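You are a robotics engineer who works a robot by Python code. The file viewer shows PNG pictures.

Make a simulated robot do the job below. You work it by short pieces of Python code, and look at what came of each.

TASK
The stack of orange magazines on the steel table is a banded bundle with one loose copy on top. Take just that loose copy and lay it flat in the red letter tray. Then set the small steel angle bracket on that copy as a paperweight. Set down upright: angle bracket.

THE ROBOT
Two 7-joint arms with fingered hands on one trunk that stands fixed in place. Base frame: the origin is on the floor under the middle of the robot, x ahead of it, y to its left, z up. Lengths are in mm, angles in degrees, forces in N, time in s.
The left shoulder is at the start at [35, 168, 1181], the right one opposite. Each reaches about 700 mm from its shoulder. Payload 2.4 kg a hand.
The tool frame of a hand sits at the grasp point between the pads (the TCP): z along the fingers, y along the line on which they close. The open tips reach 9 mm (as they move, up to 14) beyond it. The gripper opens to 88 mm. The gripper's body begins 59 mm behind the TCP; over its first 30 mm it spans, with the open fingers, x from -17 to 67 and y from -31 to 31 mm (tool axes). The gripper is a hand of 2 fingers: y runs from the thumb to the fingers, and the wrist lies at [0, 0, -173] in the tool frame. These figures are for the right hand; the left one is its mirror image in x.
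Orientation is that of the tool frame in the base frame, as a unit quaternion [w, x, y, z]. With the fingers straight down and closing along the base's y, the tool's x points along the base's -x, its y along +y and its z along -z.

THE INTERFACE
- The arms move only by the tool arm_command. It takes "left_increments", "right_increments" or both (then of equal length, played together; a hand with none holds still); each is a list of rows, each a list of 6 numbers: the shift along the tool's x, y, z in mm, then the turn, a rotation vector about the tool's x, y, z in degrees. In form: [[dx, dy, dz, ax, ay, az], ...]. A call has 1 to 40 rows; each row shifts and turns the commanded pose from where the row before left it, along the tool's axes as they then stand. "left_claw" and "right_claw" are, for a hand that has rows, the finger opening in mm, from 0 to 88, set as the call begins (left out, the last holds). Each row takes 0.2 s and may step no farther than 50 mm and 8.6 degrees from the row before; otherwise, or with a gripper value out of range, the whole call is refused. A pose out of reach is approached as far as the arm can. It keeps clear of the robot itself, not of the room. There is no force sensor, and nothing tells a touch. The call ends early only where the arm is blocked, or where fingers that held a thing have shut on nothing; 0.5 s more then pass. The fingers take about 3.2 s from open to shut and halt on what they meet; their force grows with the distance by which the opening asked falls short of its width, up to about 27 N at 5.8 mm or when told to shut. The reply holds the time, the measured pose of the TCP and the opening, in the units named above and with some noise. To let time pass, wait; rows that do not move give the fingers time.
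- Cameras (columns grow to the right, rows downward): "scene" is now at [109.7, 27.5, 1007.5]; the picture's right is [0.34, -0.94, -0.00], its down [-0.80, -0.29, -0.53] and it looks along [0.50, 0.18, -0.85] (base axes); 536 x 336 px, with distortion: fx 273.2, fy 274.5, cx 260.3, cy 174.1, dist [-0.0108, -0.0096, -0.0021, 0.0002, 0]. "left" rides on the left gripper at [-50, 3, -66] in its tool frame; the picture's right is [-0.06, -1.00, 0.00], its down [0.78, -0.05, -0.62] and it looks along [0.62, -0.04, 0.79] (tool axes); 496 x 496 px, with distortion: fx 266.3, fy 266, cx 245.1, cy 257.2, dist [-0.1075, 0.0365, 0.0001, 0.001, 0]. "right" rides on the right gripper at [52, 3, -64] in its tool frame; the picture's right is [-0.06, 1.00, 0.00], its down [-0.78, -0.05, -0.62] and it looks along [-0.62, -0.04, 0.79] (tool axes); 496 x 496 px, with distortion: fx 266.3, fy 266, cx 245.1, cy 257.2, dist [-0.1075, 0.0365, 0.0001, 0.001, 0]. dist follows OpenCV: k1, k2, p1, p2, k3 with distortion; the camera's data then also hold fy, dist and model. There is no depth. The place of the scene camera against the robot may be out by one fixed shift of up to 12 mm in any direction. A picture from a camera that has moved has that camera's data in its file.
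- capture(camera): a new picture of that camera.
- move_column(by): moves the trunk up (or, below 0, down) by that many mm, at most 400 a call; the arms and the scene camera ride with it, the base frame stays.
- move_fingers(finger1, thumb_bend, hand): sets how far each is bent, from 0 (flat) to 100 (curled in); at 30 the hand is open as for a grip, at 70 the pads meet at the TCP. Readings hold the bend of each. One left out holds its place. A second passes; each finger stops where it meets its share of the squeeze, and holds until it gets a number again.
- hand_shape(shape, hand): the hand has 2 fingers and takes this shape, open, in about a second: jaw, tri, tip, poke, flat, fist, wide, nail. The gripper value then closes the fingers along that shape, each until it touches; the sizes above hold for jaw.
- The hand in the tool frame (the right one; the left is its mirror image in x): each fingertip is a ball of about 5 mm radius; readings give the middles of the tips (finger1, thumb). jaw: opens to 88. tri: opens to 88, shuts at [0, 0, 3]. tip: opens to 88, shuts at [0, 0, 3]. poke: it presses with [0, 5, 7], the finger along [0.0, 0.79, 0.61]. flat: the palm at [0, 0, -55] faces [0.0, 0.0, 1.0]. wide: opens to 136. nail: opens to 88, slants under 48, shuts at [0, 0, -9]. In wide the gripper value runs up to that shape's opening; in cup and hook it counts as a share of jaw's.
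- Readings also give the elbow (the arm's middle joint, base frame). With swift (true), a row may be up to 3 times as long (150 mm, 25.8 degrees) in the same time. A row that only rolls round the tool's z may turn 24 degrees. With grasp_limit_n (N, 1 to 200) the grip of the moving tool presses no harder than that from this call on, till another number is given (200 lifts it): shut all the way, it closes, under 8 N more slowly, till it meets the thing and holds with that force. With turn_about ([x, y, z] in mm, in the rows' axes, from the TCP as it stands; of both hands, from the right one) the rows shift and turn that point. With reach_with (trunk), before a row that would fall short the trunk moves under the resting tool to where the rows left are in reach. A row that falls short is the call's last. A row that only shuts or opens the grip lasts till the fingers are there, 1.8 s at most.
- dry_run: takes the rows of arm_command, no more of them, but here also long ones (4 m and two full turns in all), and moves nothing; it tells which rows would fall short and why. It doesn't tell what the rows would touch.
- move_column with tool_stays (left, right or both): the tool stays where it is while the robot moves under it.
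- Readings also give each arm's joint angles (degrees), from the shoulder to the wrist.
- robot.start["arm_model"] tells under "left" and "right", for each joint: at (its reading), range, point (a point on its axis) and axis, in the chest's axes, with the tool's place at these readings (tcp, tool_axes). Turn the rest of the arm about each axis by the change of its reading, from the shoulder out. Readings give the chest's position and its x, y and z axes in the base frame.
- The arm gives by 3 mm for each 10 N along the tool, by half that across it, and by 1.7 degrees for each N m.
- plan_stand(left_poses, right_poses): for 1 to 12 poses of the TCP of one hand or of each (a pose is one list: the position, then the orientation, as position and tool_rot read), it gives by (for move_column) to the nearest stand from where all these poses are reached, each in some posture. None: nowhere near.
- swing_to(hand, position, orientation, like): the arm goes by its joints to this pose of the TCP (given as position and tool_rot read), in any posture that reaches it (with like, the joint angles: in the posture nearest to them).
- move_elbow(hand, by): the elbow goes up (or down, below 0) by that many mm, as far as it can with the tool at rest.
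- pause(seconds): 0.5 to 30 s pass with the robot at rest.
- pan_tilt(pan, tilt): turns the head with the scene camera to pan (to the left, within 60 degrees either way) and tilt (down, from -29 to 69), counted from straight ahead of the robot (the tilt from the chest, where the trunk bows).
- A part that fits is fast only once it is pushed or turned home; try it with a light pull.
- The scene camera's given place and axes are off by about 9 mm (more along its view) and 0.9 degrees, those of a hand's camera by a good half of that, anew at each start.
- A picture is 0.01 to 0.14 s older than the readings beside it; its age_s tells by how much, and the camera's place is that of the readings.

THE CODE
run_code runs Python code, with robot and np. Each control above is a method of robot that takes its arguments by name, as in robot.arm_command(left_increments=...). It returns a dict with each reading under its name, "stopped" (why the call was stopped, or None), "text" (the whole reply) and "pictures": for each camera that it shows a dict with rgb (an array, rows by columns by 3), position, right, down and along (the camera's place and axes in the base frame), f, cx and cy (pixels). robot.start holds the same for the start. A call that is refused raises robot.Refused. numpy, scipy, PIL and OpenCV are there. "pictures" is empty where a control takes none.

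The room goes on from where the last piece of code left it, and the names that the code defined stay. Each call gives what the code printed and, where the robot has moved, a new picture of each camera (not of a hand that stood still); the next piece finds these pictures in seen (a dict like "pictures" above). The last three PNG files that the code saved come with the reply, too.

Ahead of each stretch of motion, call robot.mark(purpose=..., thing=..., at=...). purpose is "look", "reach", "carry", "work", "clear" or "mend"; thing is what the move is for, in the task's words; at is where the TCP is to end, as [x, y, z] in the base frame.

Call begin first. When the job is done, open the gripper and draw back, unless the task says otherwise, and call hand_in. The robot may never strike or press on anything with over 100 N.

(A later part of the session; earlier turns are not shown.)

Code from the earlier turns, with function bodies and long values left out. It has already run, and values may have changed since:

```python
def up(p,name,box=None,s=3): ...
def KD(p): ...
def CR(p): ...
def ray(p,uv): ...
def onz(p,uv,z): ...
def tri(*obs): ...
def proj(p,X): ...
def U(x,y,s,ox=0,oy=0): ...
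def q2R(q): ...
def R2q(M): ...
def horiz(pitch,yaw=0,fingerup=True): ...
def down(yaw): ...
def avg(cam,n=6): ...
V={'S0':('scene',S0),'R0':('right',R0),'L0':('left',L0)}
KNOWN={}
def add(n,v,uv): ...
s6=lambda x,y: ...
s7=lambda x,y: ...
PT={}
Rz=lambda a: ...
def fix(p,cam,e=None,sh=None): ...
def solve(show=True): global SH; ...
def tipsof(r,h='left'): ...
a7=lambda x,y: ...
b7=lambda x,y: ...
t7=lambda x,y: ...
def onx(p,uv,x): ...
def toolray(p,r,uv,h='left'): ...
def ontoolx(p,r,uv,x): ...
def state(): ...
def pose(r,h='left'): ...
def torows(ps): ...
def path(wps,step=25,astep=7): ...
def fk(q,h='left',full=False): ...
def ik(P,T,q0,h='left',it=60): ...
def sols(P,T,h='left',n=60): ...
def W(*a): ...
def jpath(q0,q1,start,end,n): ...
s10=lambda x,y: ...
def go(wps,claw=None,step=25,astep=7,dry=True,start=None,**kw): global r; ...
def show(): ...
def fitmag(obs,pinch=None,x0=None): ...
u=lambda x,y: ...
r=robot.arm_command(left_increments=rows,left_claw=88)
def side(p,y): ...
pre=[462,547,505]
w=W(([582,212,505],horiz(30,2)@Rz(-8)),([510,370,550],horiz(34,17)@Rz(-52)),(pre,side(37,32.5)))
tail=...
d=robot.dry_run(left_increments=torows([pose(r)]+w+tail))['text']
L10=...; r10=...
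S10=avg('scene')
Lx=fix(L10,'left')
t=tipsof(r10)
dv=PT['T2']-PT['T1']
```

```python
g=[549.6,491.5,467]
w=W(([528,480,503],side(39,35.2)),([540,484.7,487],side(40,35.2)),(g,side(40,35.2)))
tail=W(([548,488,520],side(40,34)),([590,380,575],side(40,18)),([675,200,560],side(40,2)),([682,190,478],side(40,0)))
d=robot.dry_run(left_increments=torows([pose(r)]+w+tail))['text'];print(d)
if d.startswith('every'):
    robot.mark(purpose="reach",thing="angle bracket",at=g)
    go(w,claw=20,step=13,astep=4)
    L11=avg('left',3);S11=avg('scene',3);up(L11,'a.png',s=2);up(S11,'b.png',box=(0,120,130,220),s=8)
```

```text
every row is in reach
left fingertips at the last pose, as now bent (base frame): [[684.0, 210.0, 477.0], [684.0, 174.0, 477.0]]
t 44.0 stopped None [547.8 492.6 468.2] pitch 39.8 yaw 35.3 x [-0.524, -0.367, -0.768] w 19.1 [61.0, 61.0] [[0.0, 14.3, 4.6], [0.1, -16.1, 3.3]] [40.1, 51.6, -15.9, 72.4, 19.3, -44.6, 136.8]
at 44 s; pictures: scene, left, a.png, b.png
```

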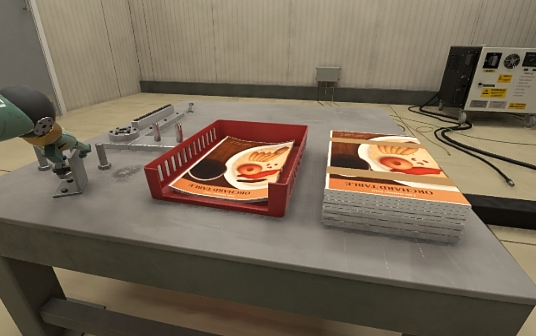

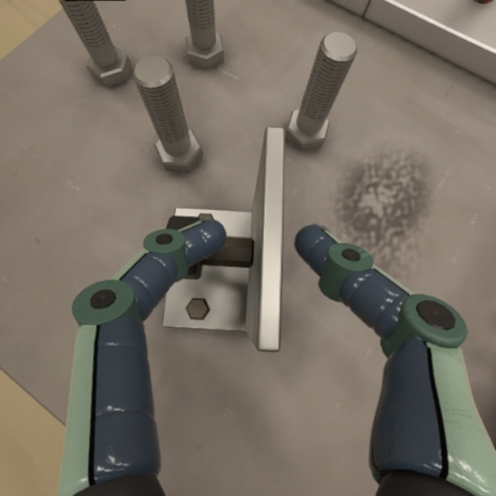

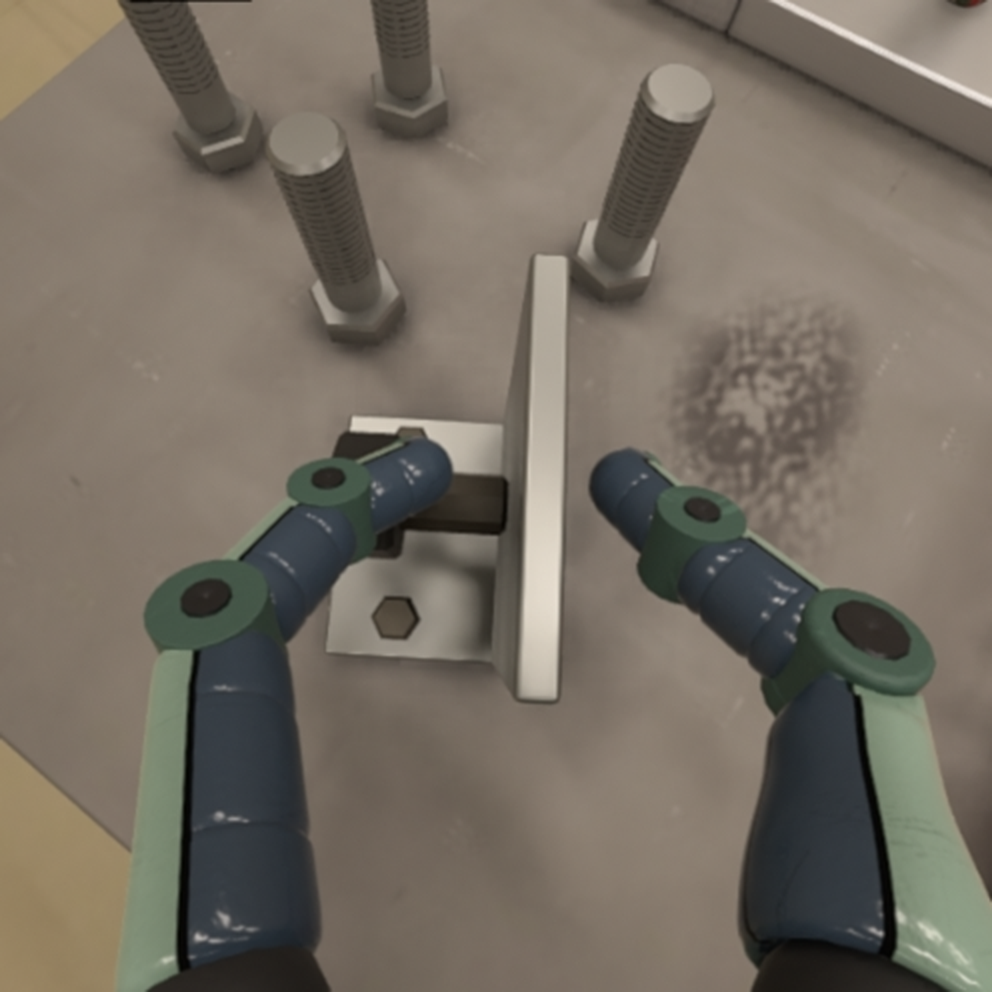

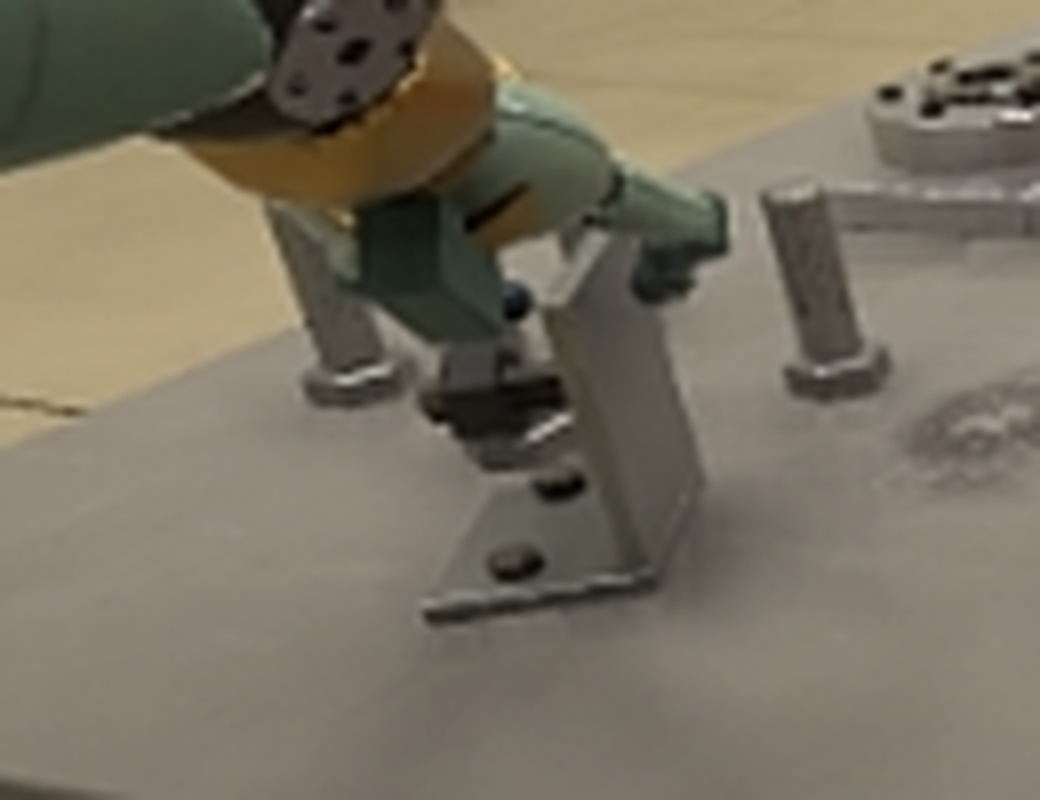

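```python
P,T=pose(r);d=T.T@np.array([0,0,-2.])+[0,-2.3,0]
robot.mark(purpose="reach",thing="angle bracket",at=[float(v) for v in P+T@d])
r=robot.arm_command(left_increments=[list(map(float,d))+[0,0,0]]+[[0]*6]*4,left_claw=0);show();print(tipsof(r));rg=r
```

```text
t 45.5 stopped None [548.3 490.1 466.9] pitch 39.8 yaw 35.5 x [-0.523, -0.368, -0.769] w 0.9 [70.0, 69.0] [[0.2, 5.2, 3.0], [-0.1, -4.8, 2.7]] [40.4, 51.1, -16.0, 72.1, 18.7, -44.6, 136.9]
[array([547.1, 495.6, 464.8]), array([552.8, 487.4, 465.2])]
at 45 s; pictures: scene, left
```

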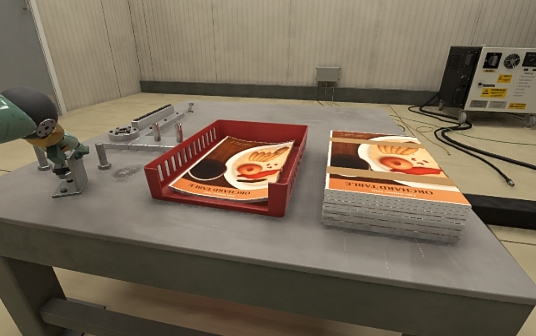

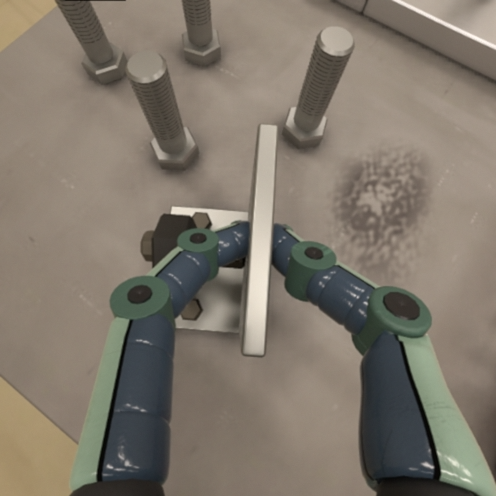

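```python
Lg=avg('left',3)
robot.mark(purpose="carry",thing="angle bracket",at=[547,488,505])
go([([547,488,505],side(40,35.3))],step=10)
L12=avg('left',3);S12=avg('scene',3);up(S12,'b.png',box=(0,100,130,210),s=8)
```

```text
t 47.0 stopped None [549.1 489.3 505.1] pitch 39.9 yaw 35.1 x [-0.521, -0.375, -0.767] w 0.9 [70.0, 69.0] [[-0.6, 5.3, 3.6], [-0.5, -5.1, 2.1]] [40.3, 56.1, -15.4, 79.4, 23.1, -50.5, 137.8]
at 47 s; pictures: scene, left, b.png
```

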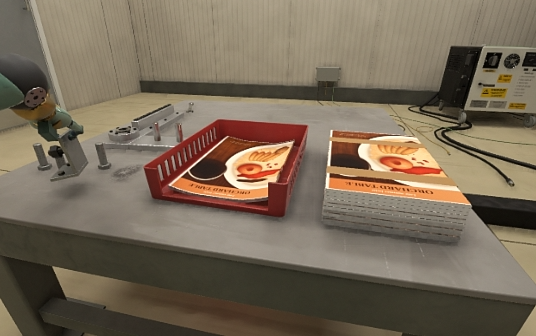

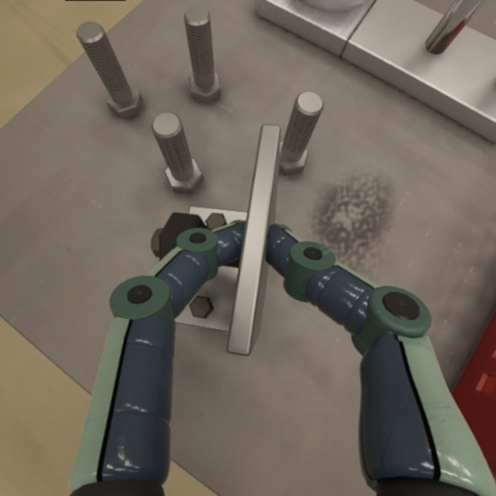

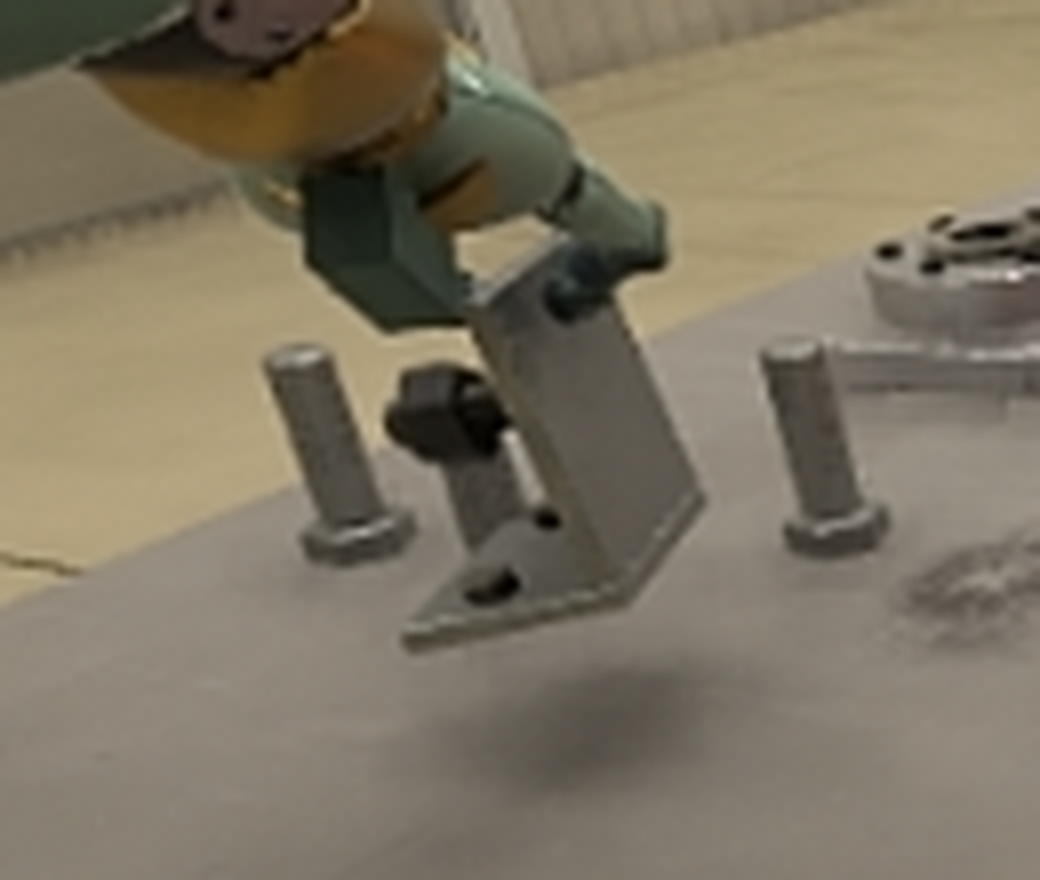

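```python
robot.mark(purpose="carry",thing="angle bracket",at=[692,198,490])
go([([553,462,552],side(40,31)),([615,320,570],side(39,16)),([684,208,540],side(37,4)),([692,198,490],side(37,3))],step=19,astep=4)
L13=avg('left',3);S13=avg('scene',3);r13=r;up(S13,'a.png',box=(140,90,320,230),s=7);up(L13,'b.png',s=2)
```

```text
t 52.6 stopped None [691.2 199.8 488.3] pitch 37.4 yaw 3.3 x [-0.606, -0.031, -0.795] w 1.3 [70.0, 69.0] [[-0.6, 5.3, 3.6], [-0.5, -5.1, 2.1]] [66.8, 22.4, -38.0, 62.1, 14.9, -44.4, 122.4]
at 53 s; pictures: scene, left, a.png, b.png
```

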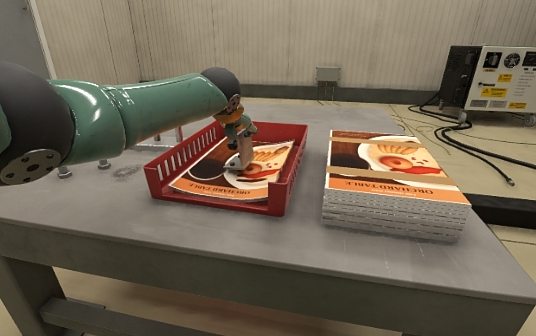

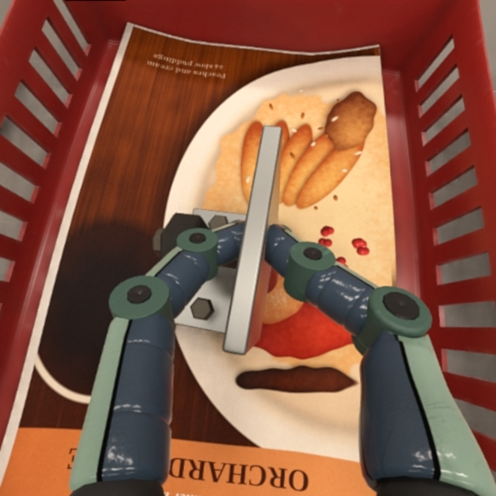

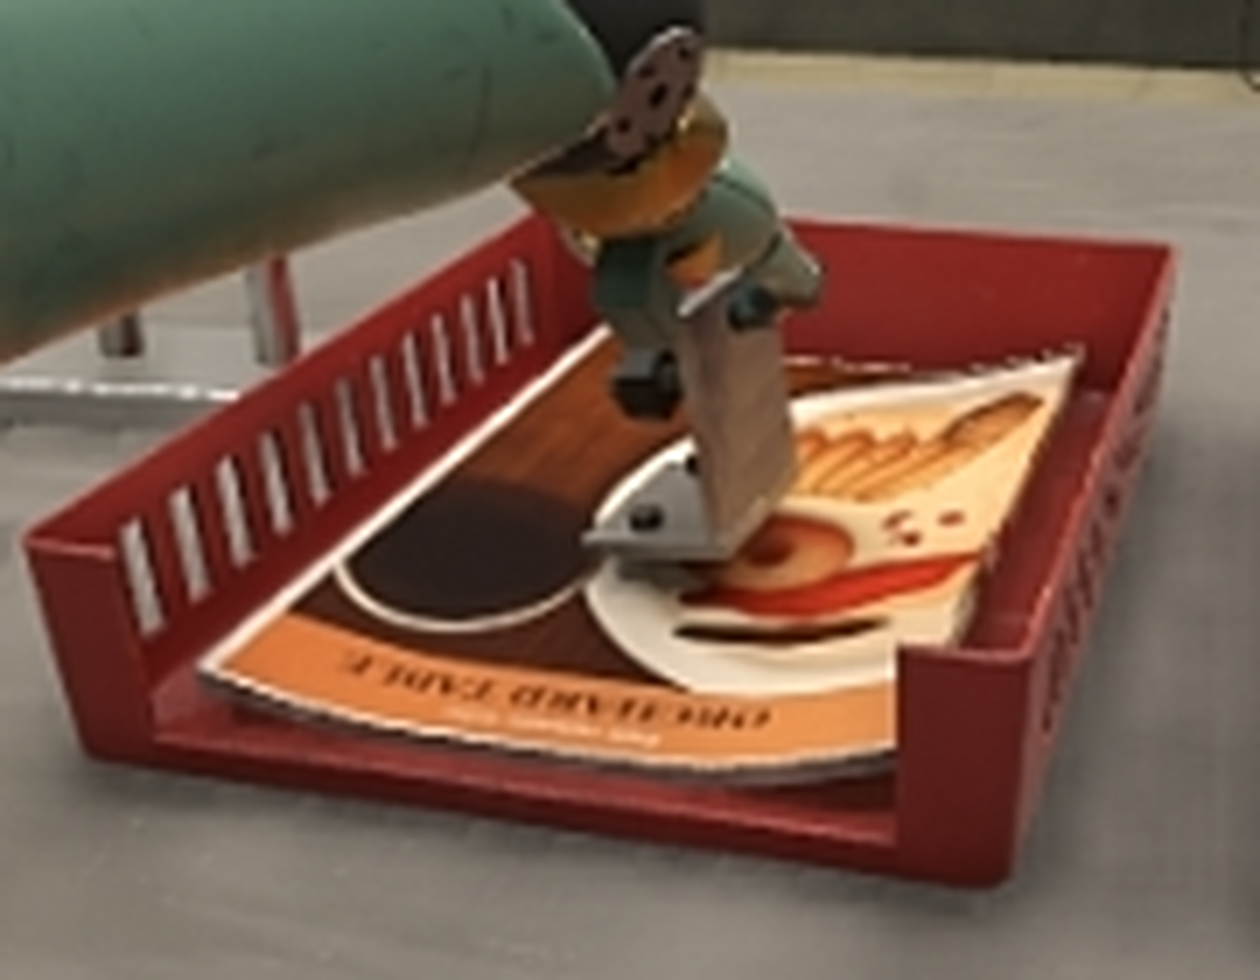

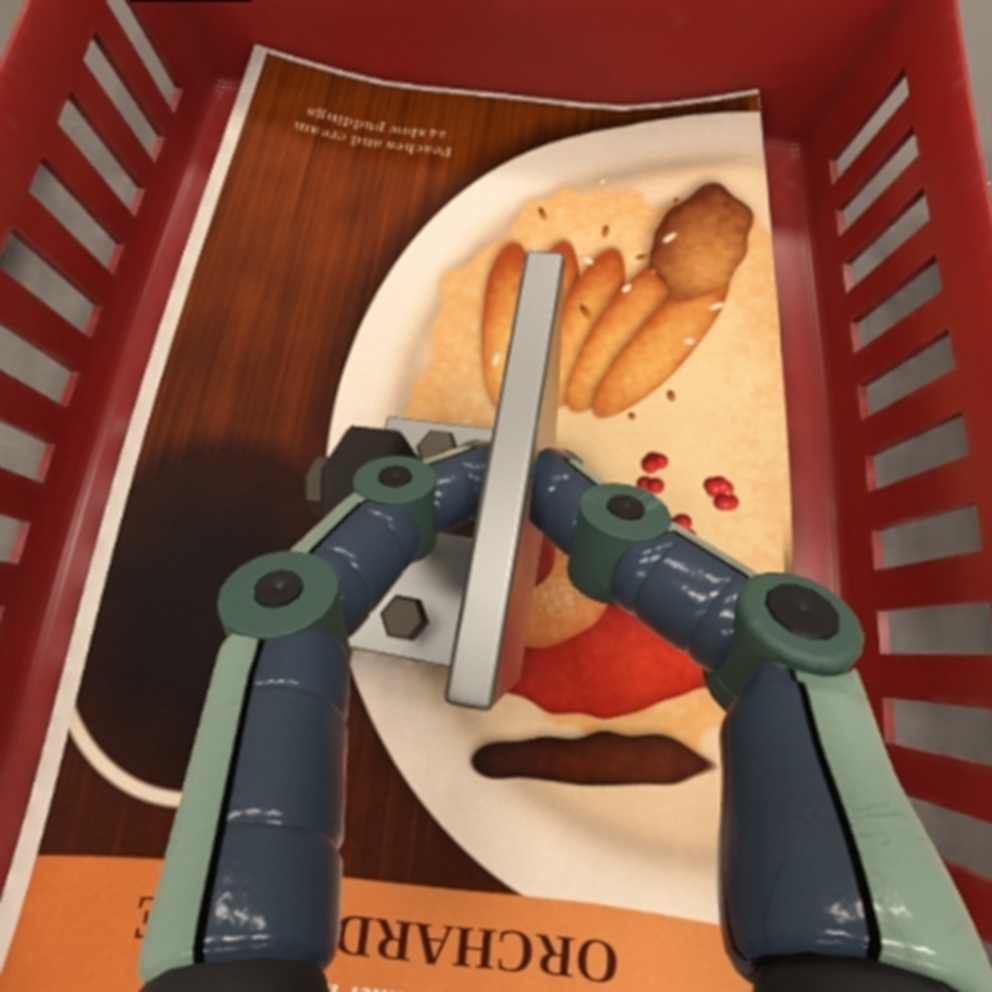

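```python
Sx=fix(S13,'scene');Lx=fix(L13,'left');u=lambda x,y:U(x,y,7,140,90)
for n,a,b in[('bean',(670,631),(471,760)),('bean2',(890,624),(713,765)),('dot',(951,518),(721,494)),('FR',(1083,352),(759,90)),('h1',(646,514),(405,617)),('T1',(686,312),(469,706))]:
    print(n,tri((Sx,u(*a)),(Lx,U(*b,2))))
print('before',tri((fix(S11,'scene'),U(516,559,8,0,120)),(fix(L11,'left'),U(395,617,2))),tri((fix(S11,'scene'),U(550,308,8,0,120)),(fix(L11,'left'),U(538,699,2))))
```

```text
bean (array([639.7, 200.5, 409.1]), [0.2, 0.2])
bean2 (array([644.7, 136.6, 416.5]), [0.5, 0.5])
dot (array([719.8, 134.8, 417.4]), [0.8, 0.8])
FR (array([884.1, 115.6, 421. ]), [0.0, 0.0])
h1 (array([675.3, 220. , 428.9]), [0.6, 0.6])
T1 (array([663.2, 201.7, 496.9]), [1.9, 1.9])
before (array([519.7, 503.8, 409.9]), [0.1, 0.1]) (array([527. , 476.1, 474.1]), [0.6, 0.6])
at 53 s; pictures: none, as the robot has not moved
```

```python
robot.mark(purpose="carry",thing="angle bracket",at=[691.5,193,476.5])
go([([691.3,198,481],side(37.4,3.3)),([691.5,193,476.5],side(37.4,3.3))],step=4)
L14=avg('left',3);S14=avg('scene',3);up(S14,'a.png',box=(140,90,320,230),s=7);up(L14,'b.png',s=2)
```

```text
t 54.2 stopped None [691.6 191.8 476.6] pitch 37.3 yaw 2.7 x [-0.605, -0.035, -0.796] w 1.7 [71.0, 69.0] [[0.5, 4.9, 2.6], [0.5, -5.0, 1.9]] [66.3, 20.7, -37.9, 59.6, 13.3, -42.3, 123.2]
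at 54 s; pictures: scene, left, a.png, b.png
```

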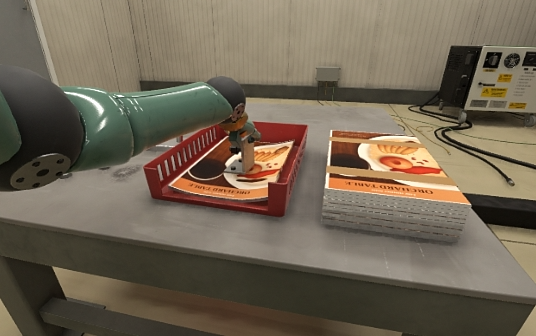

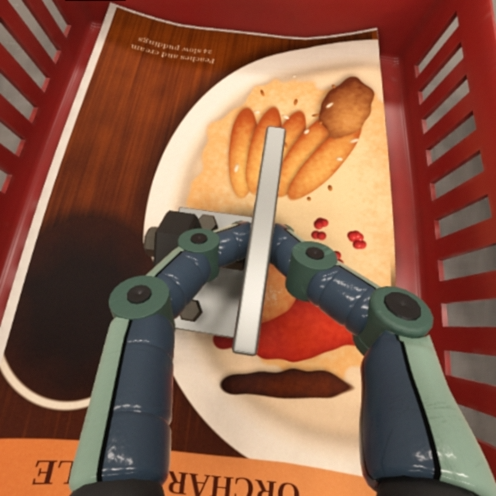

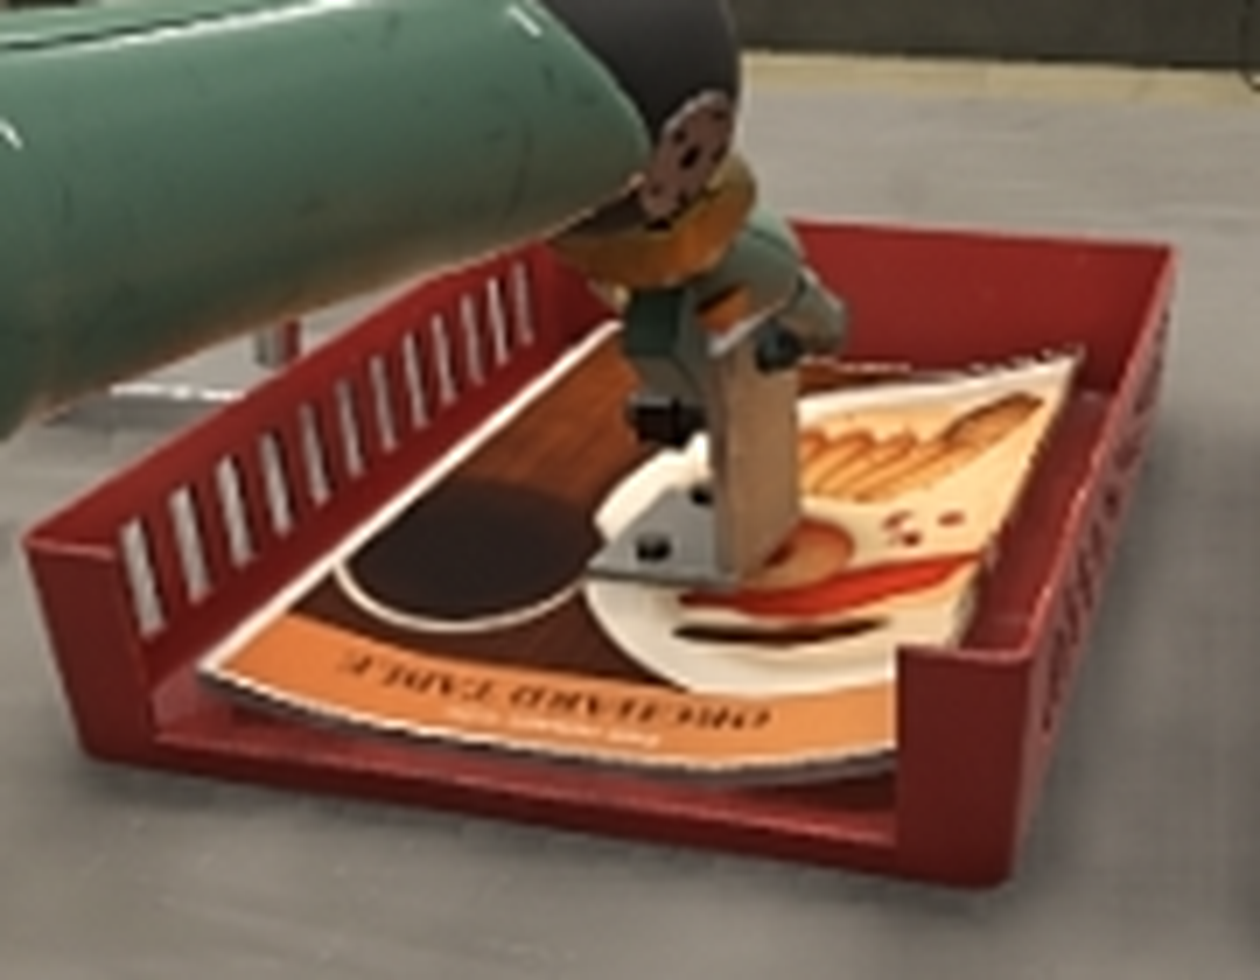

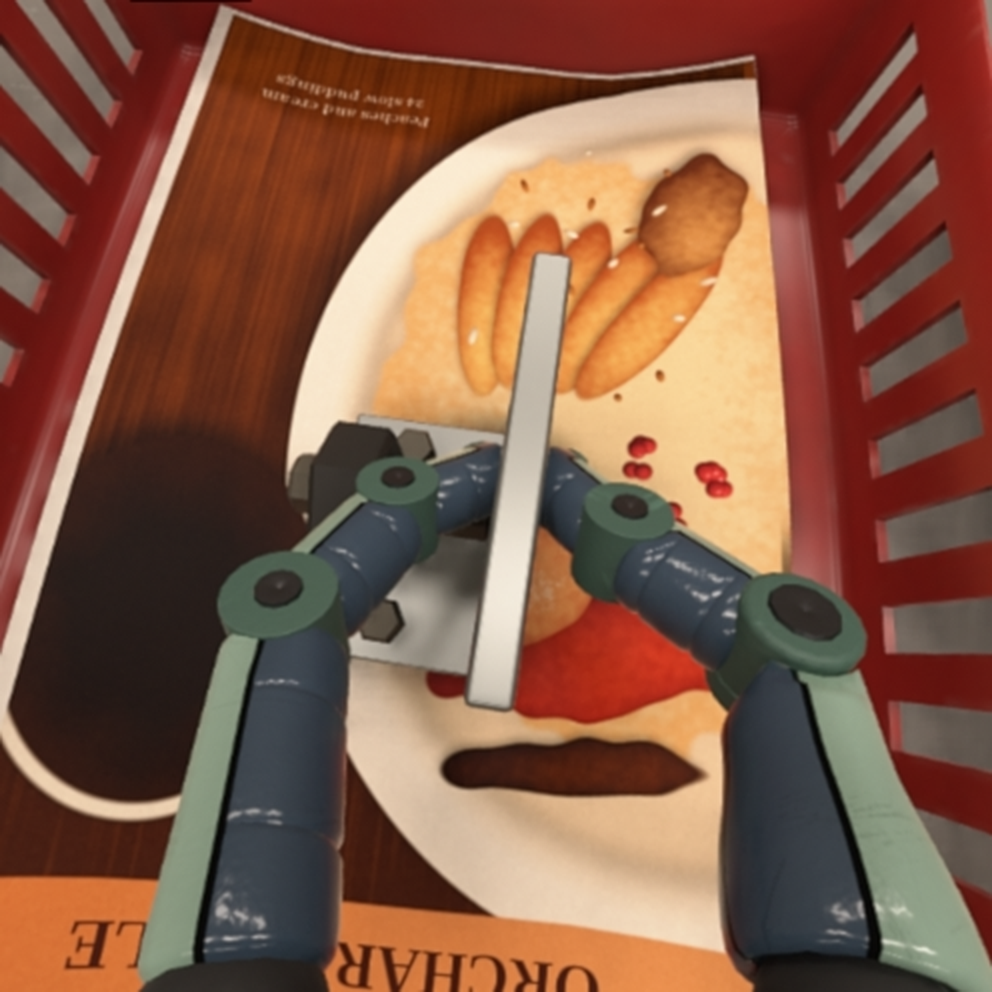

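```python
robot.mark(purpose="clear",thing="angle bracket",at=[560,240,600])
r=robot.arm_command(left_increments=[[0]*6],left_claw=19);show()
if r['left_gripper_width']>12:
    go([([677,191.5,510],side(37,2.7)),([630,205,565],side(33,4)),([560,240,600],side(28,8))],claw=88,step=20)
    S15=avg('scene');L15=avg('left',3);up(S15,'a.png',s=3)
```

```text
t 55.2 stopped None [691.4 192.3 476.8] pitch 37.3 yaw 2.7 x [-0.605, -0.035, -0.796] w 20.1 [61.0, 60.0] [[0.0, 15.3, 3.2], [0.1, -15.4, 3.4]] [66.3, 20.7, -37.9, 59.7, 13.4, -42.3, 123.1]
t 58.6 stopped None [559.7 238.8 599.5] pitch 28.2 yaw 8.3 x [-0.468, -0.066, -0.881] w 87.8 [30.0, 30.0] [[0.2, 48.7, 3.8], [0.6, -49.7, 3.9]] [44.9, 46.2, -24.8, 119.2, 10.1, -68.9, 138.6]
at 59 s; pictures: scene, left, a.png
```

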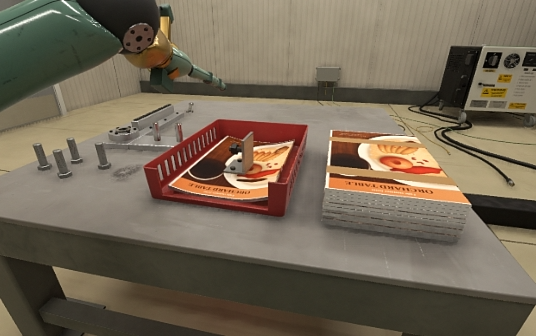

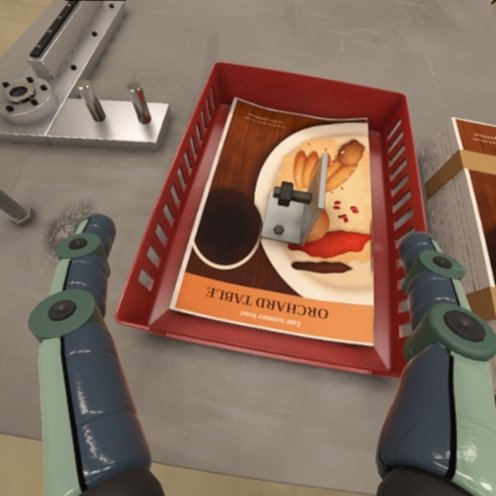

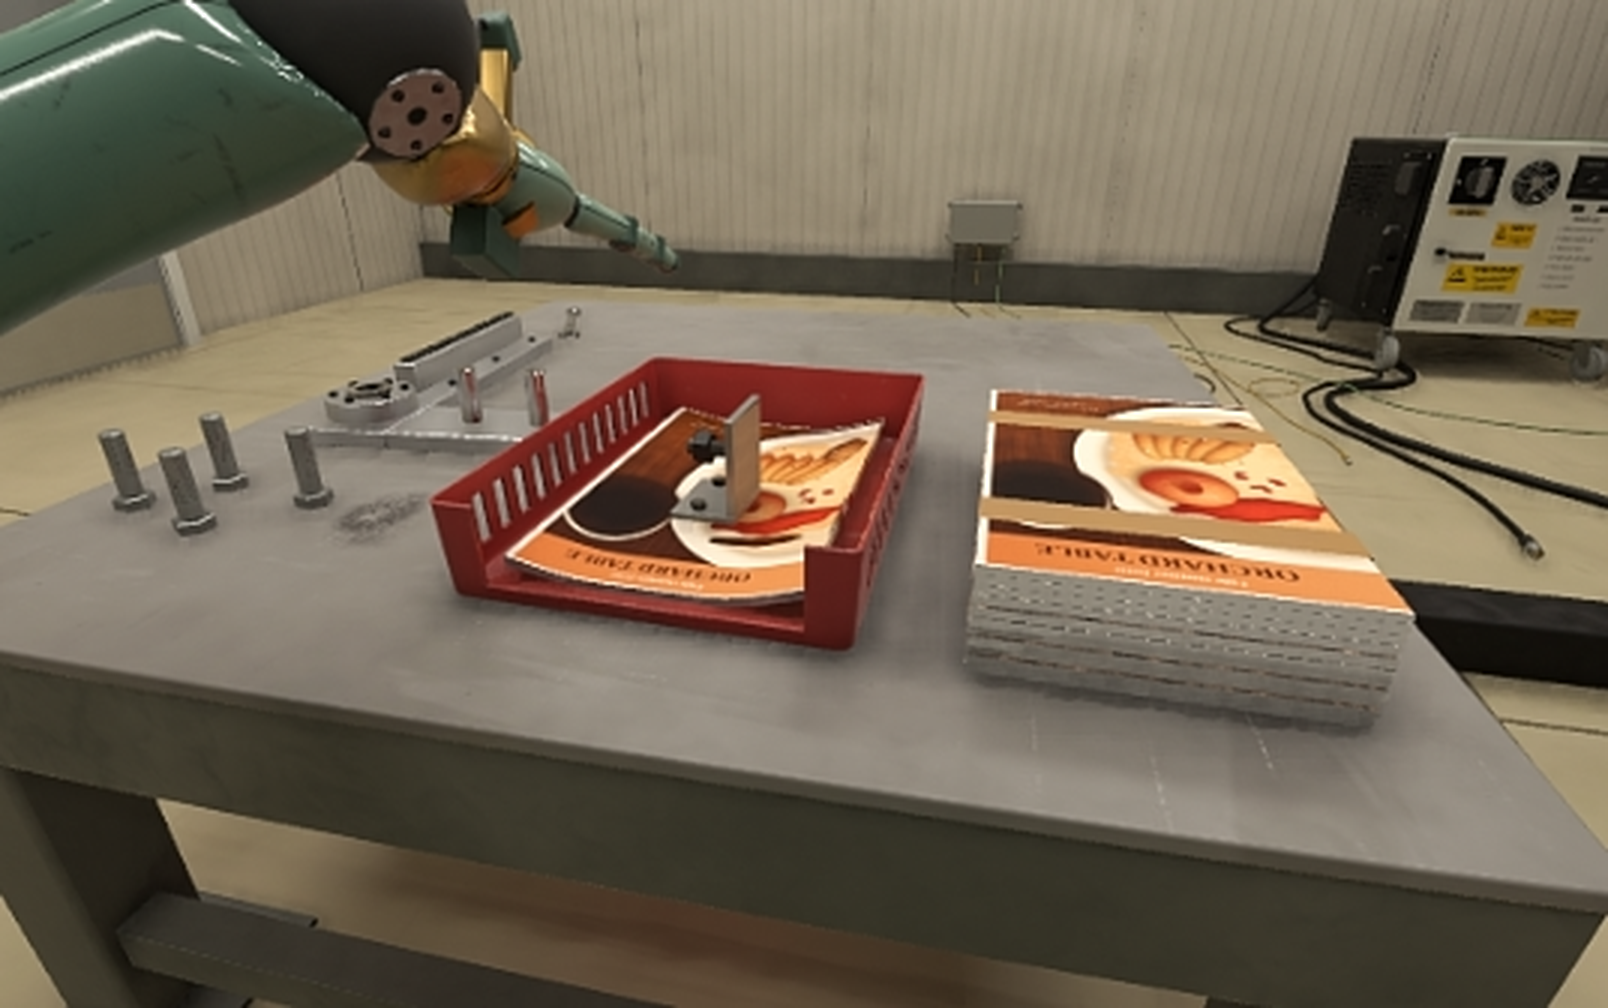

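Request:
hand_in()

```text
Handed in.
```

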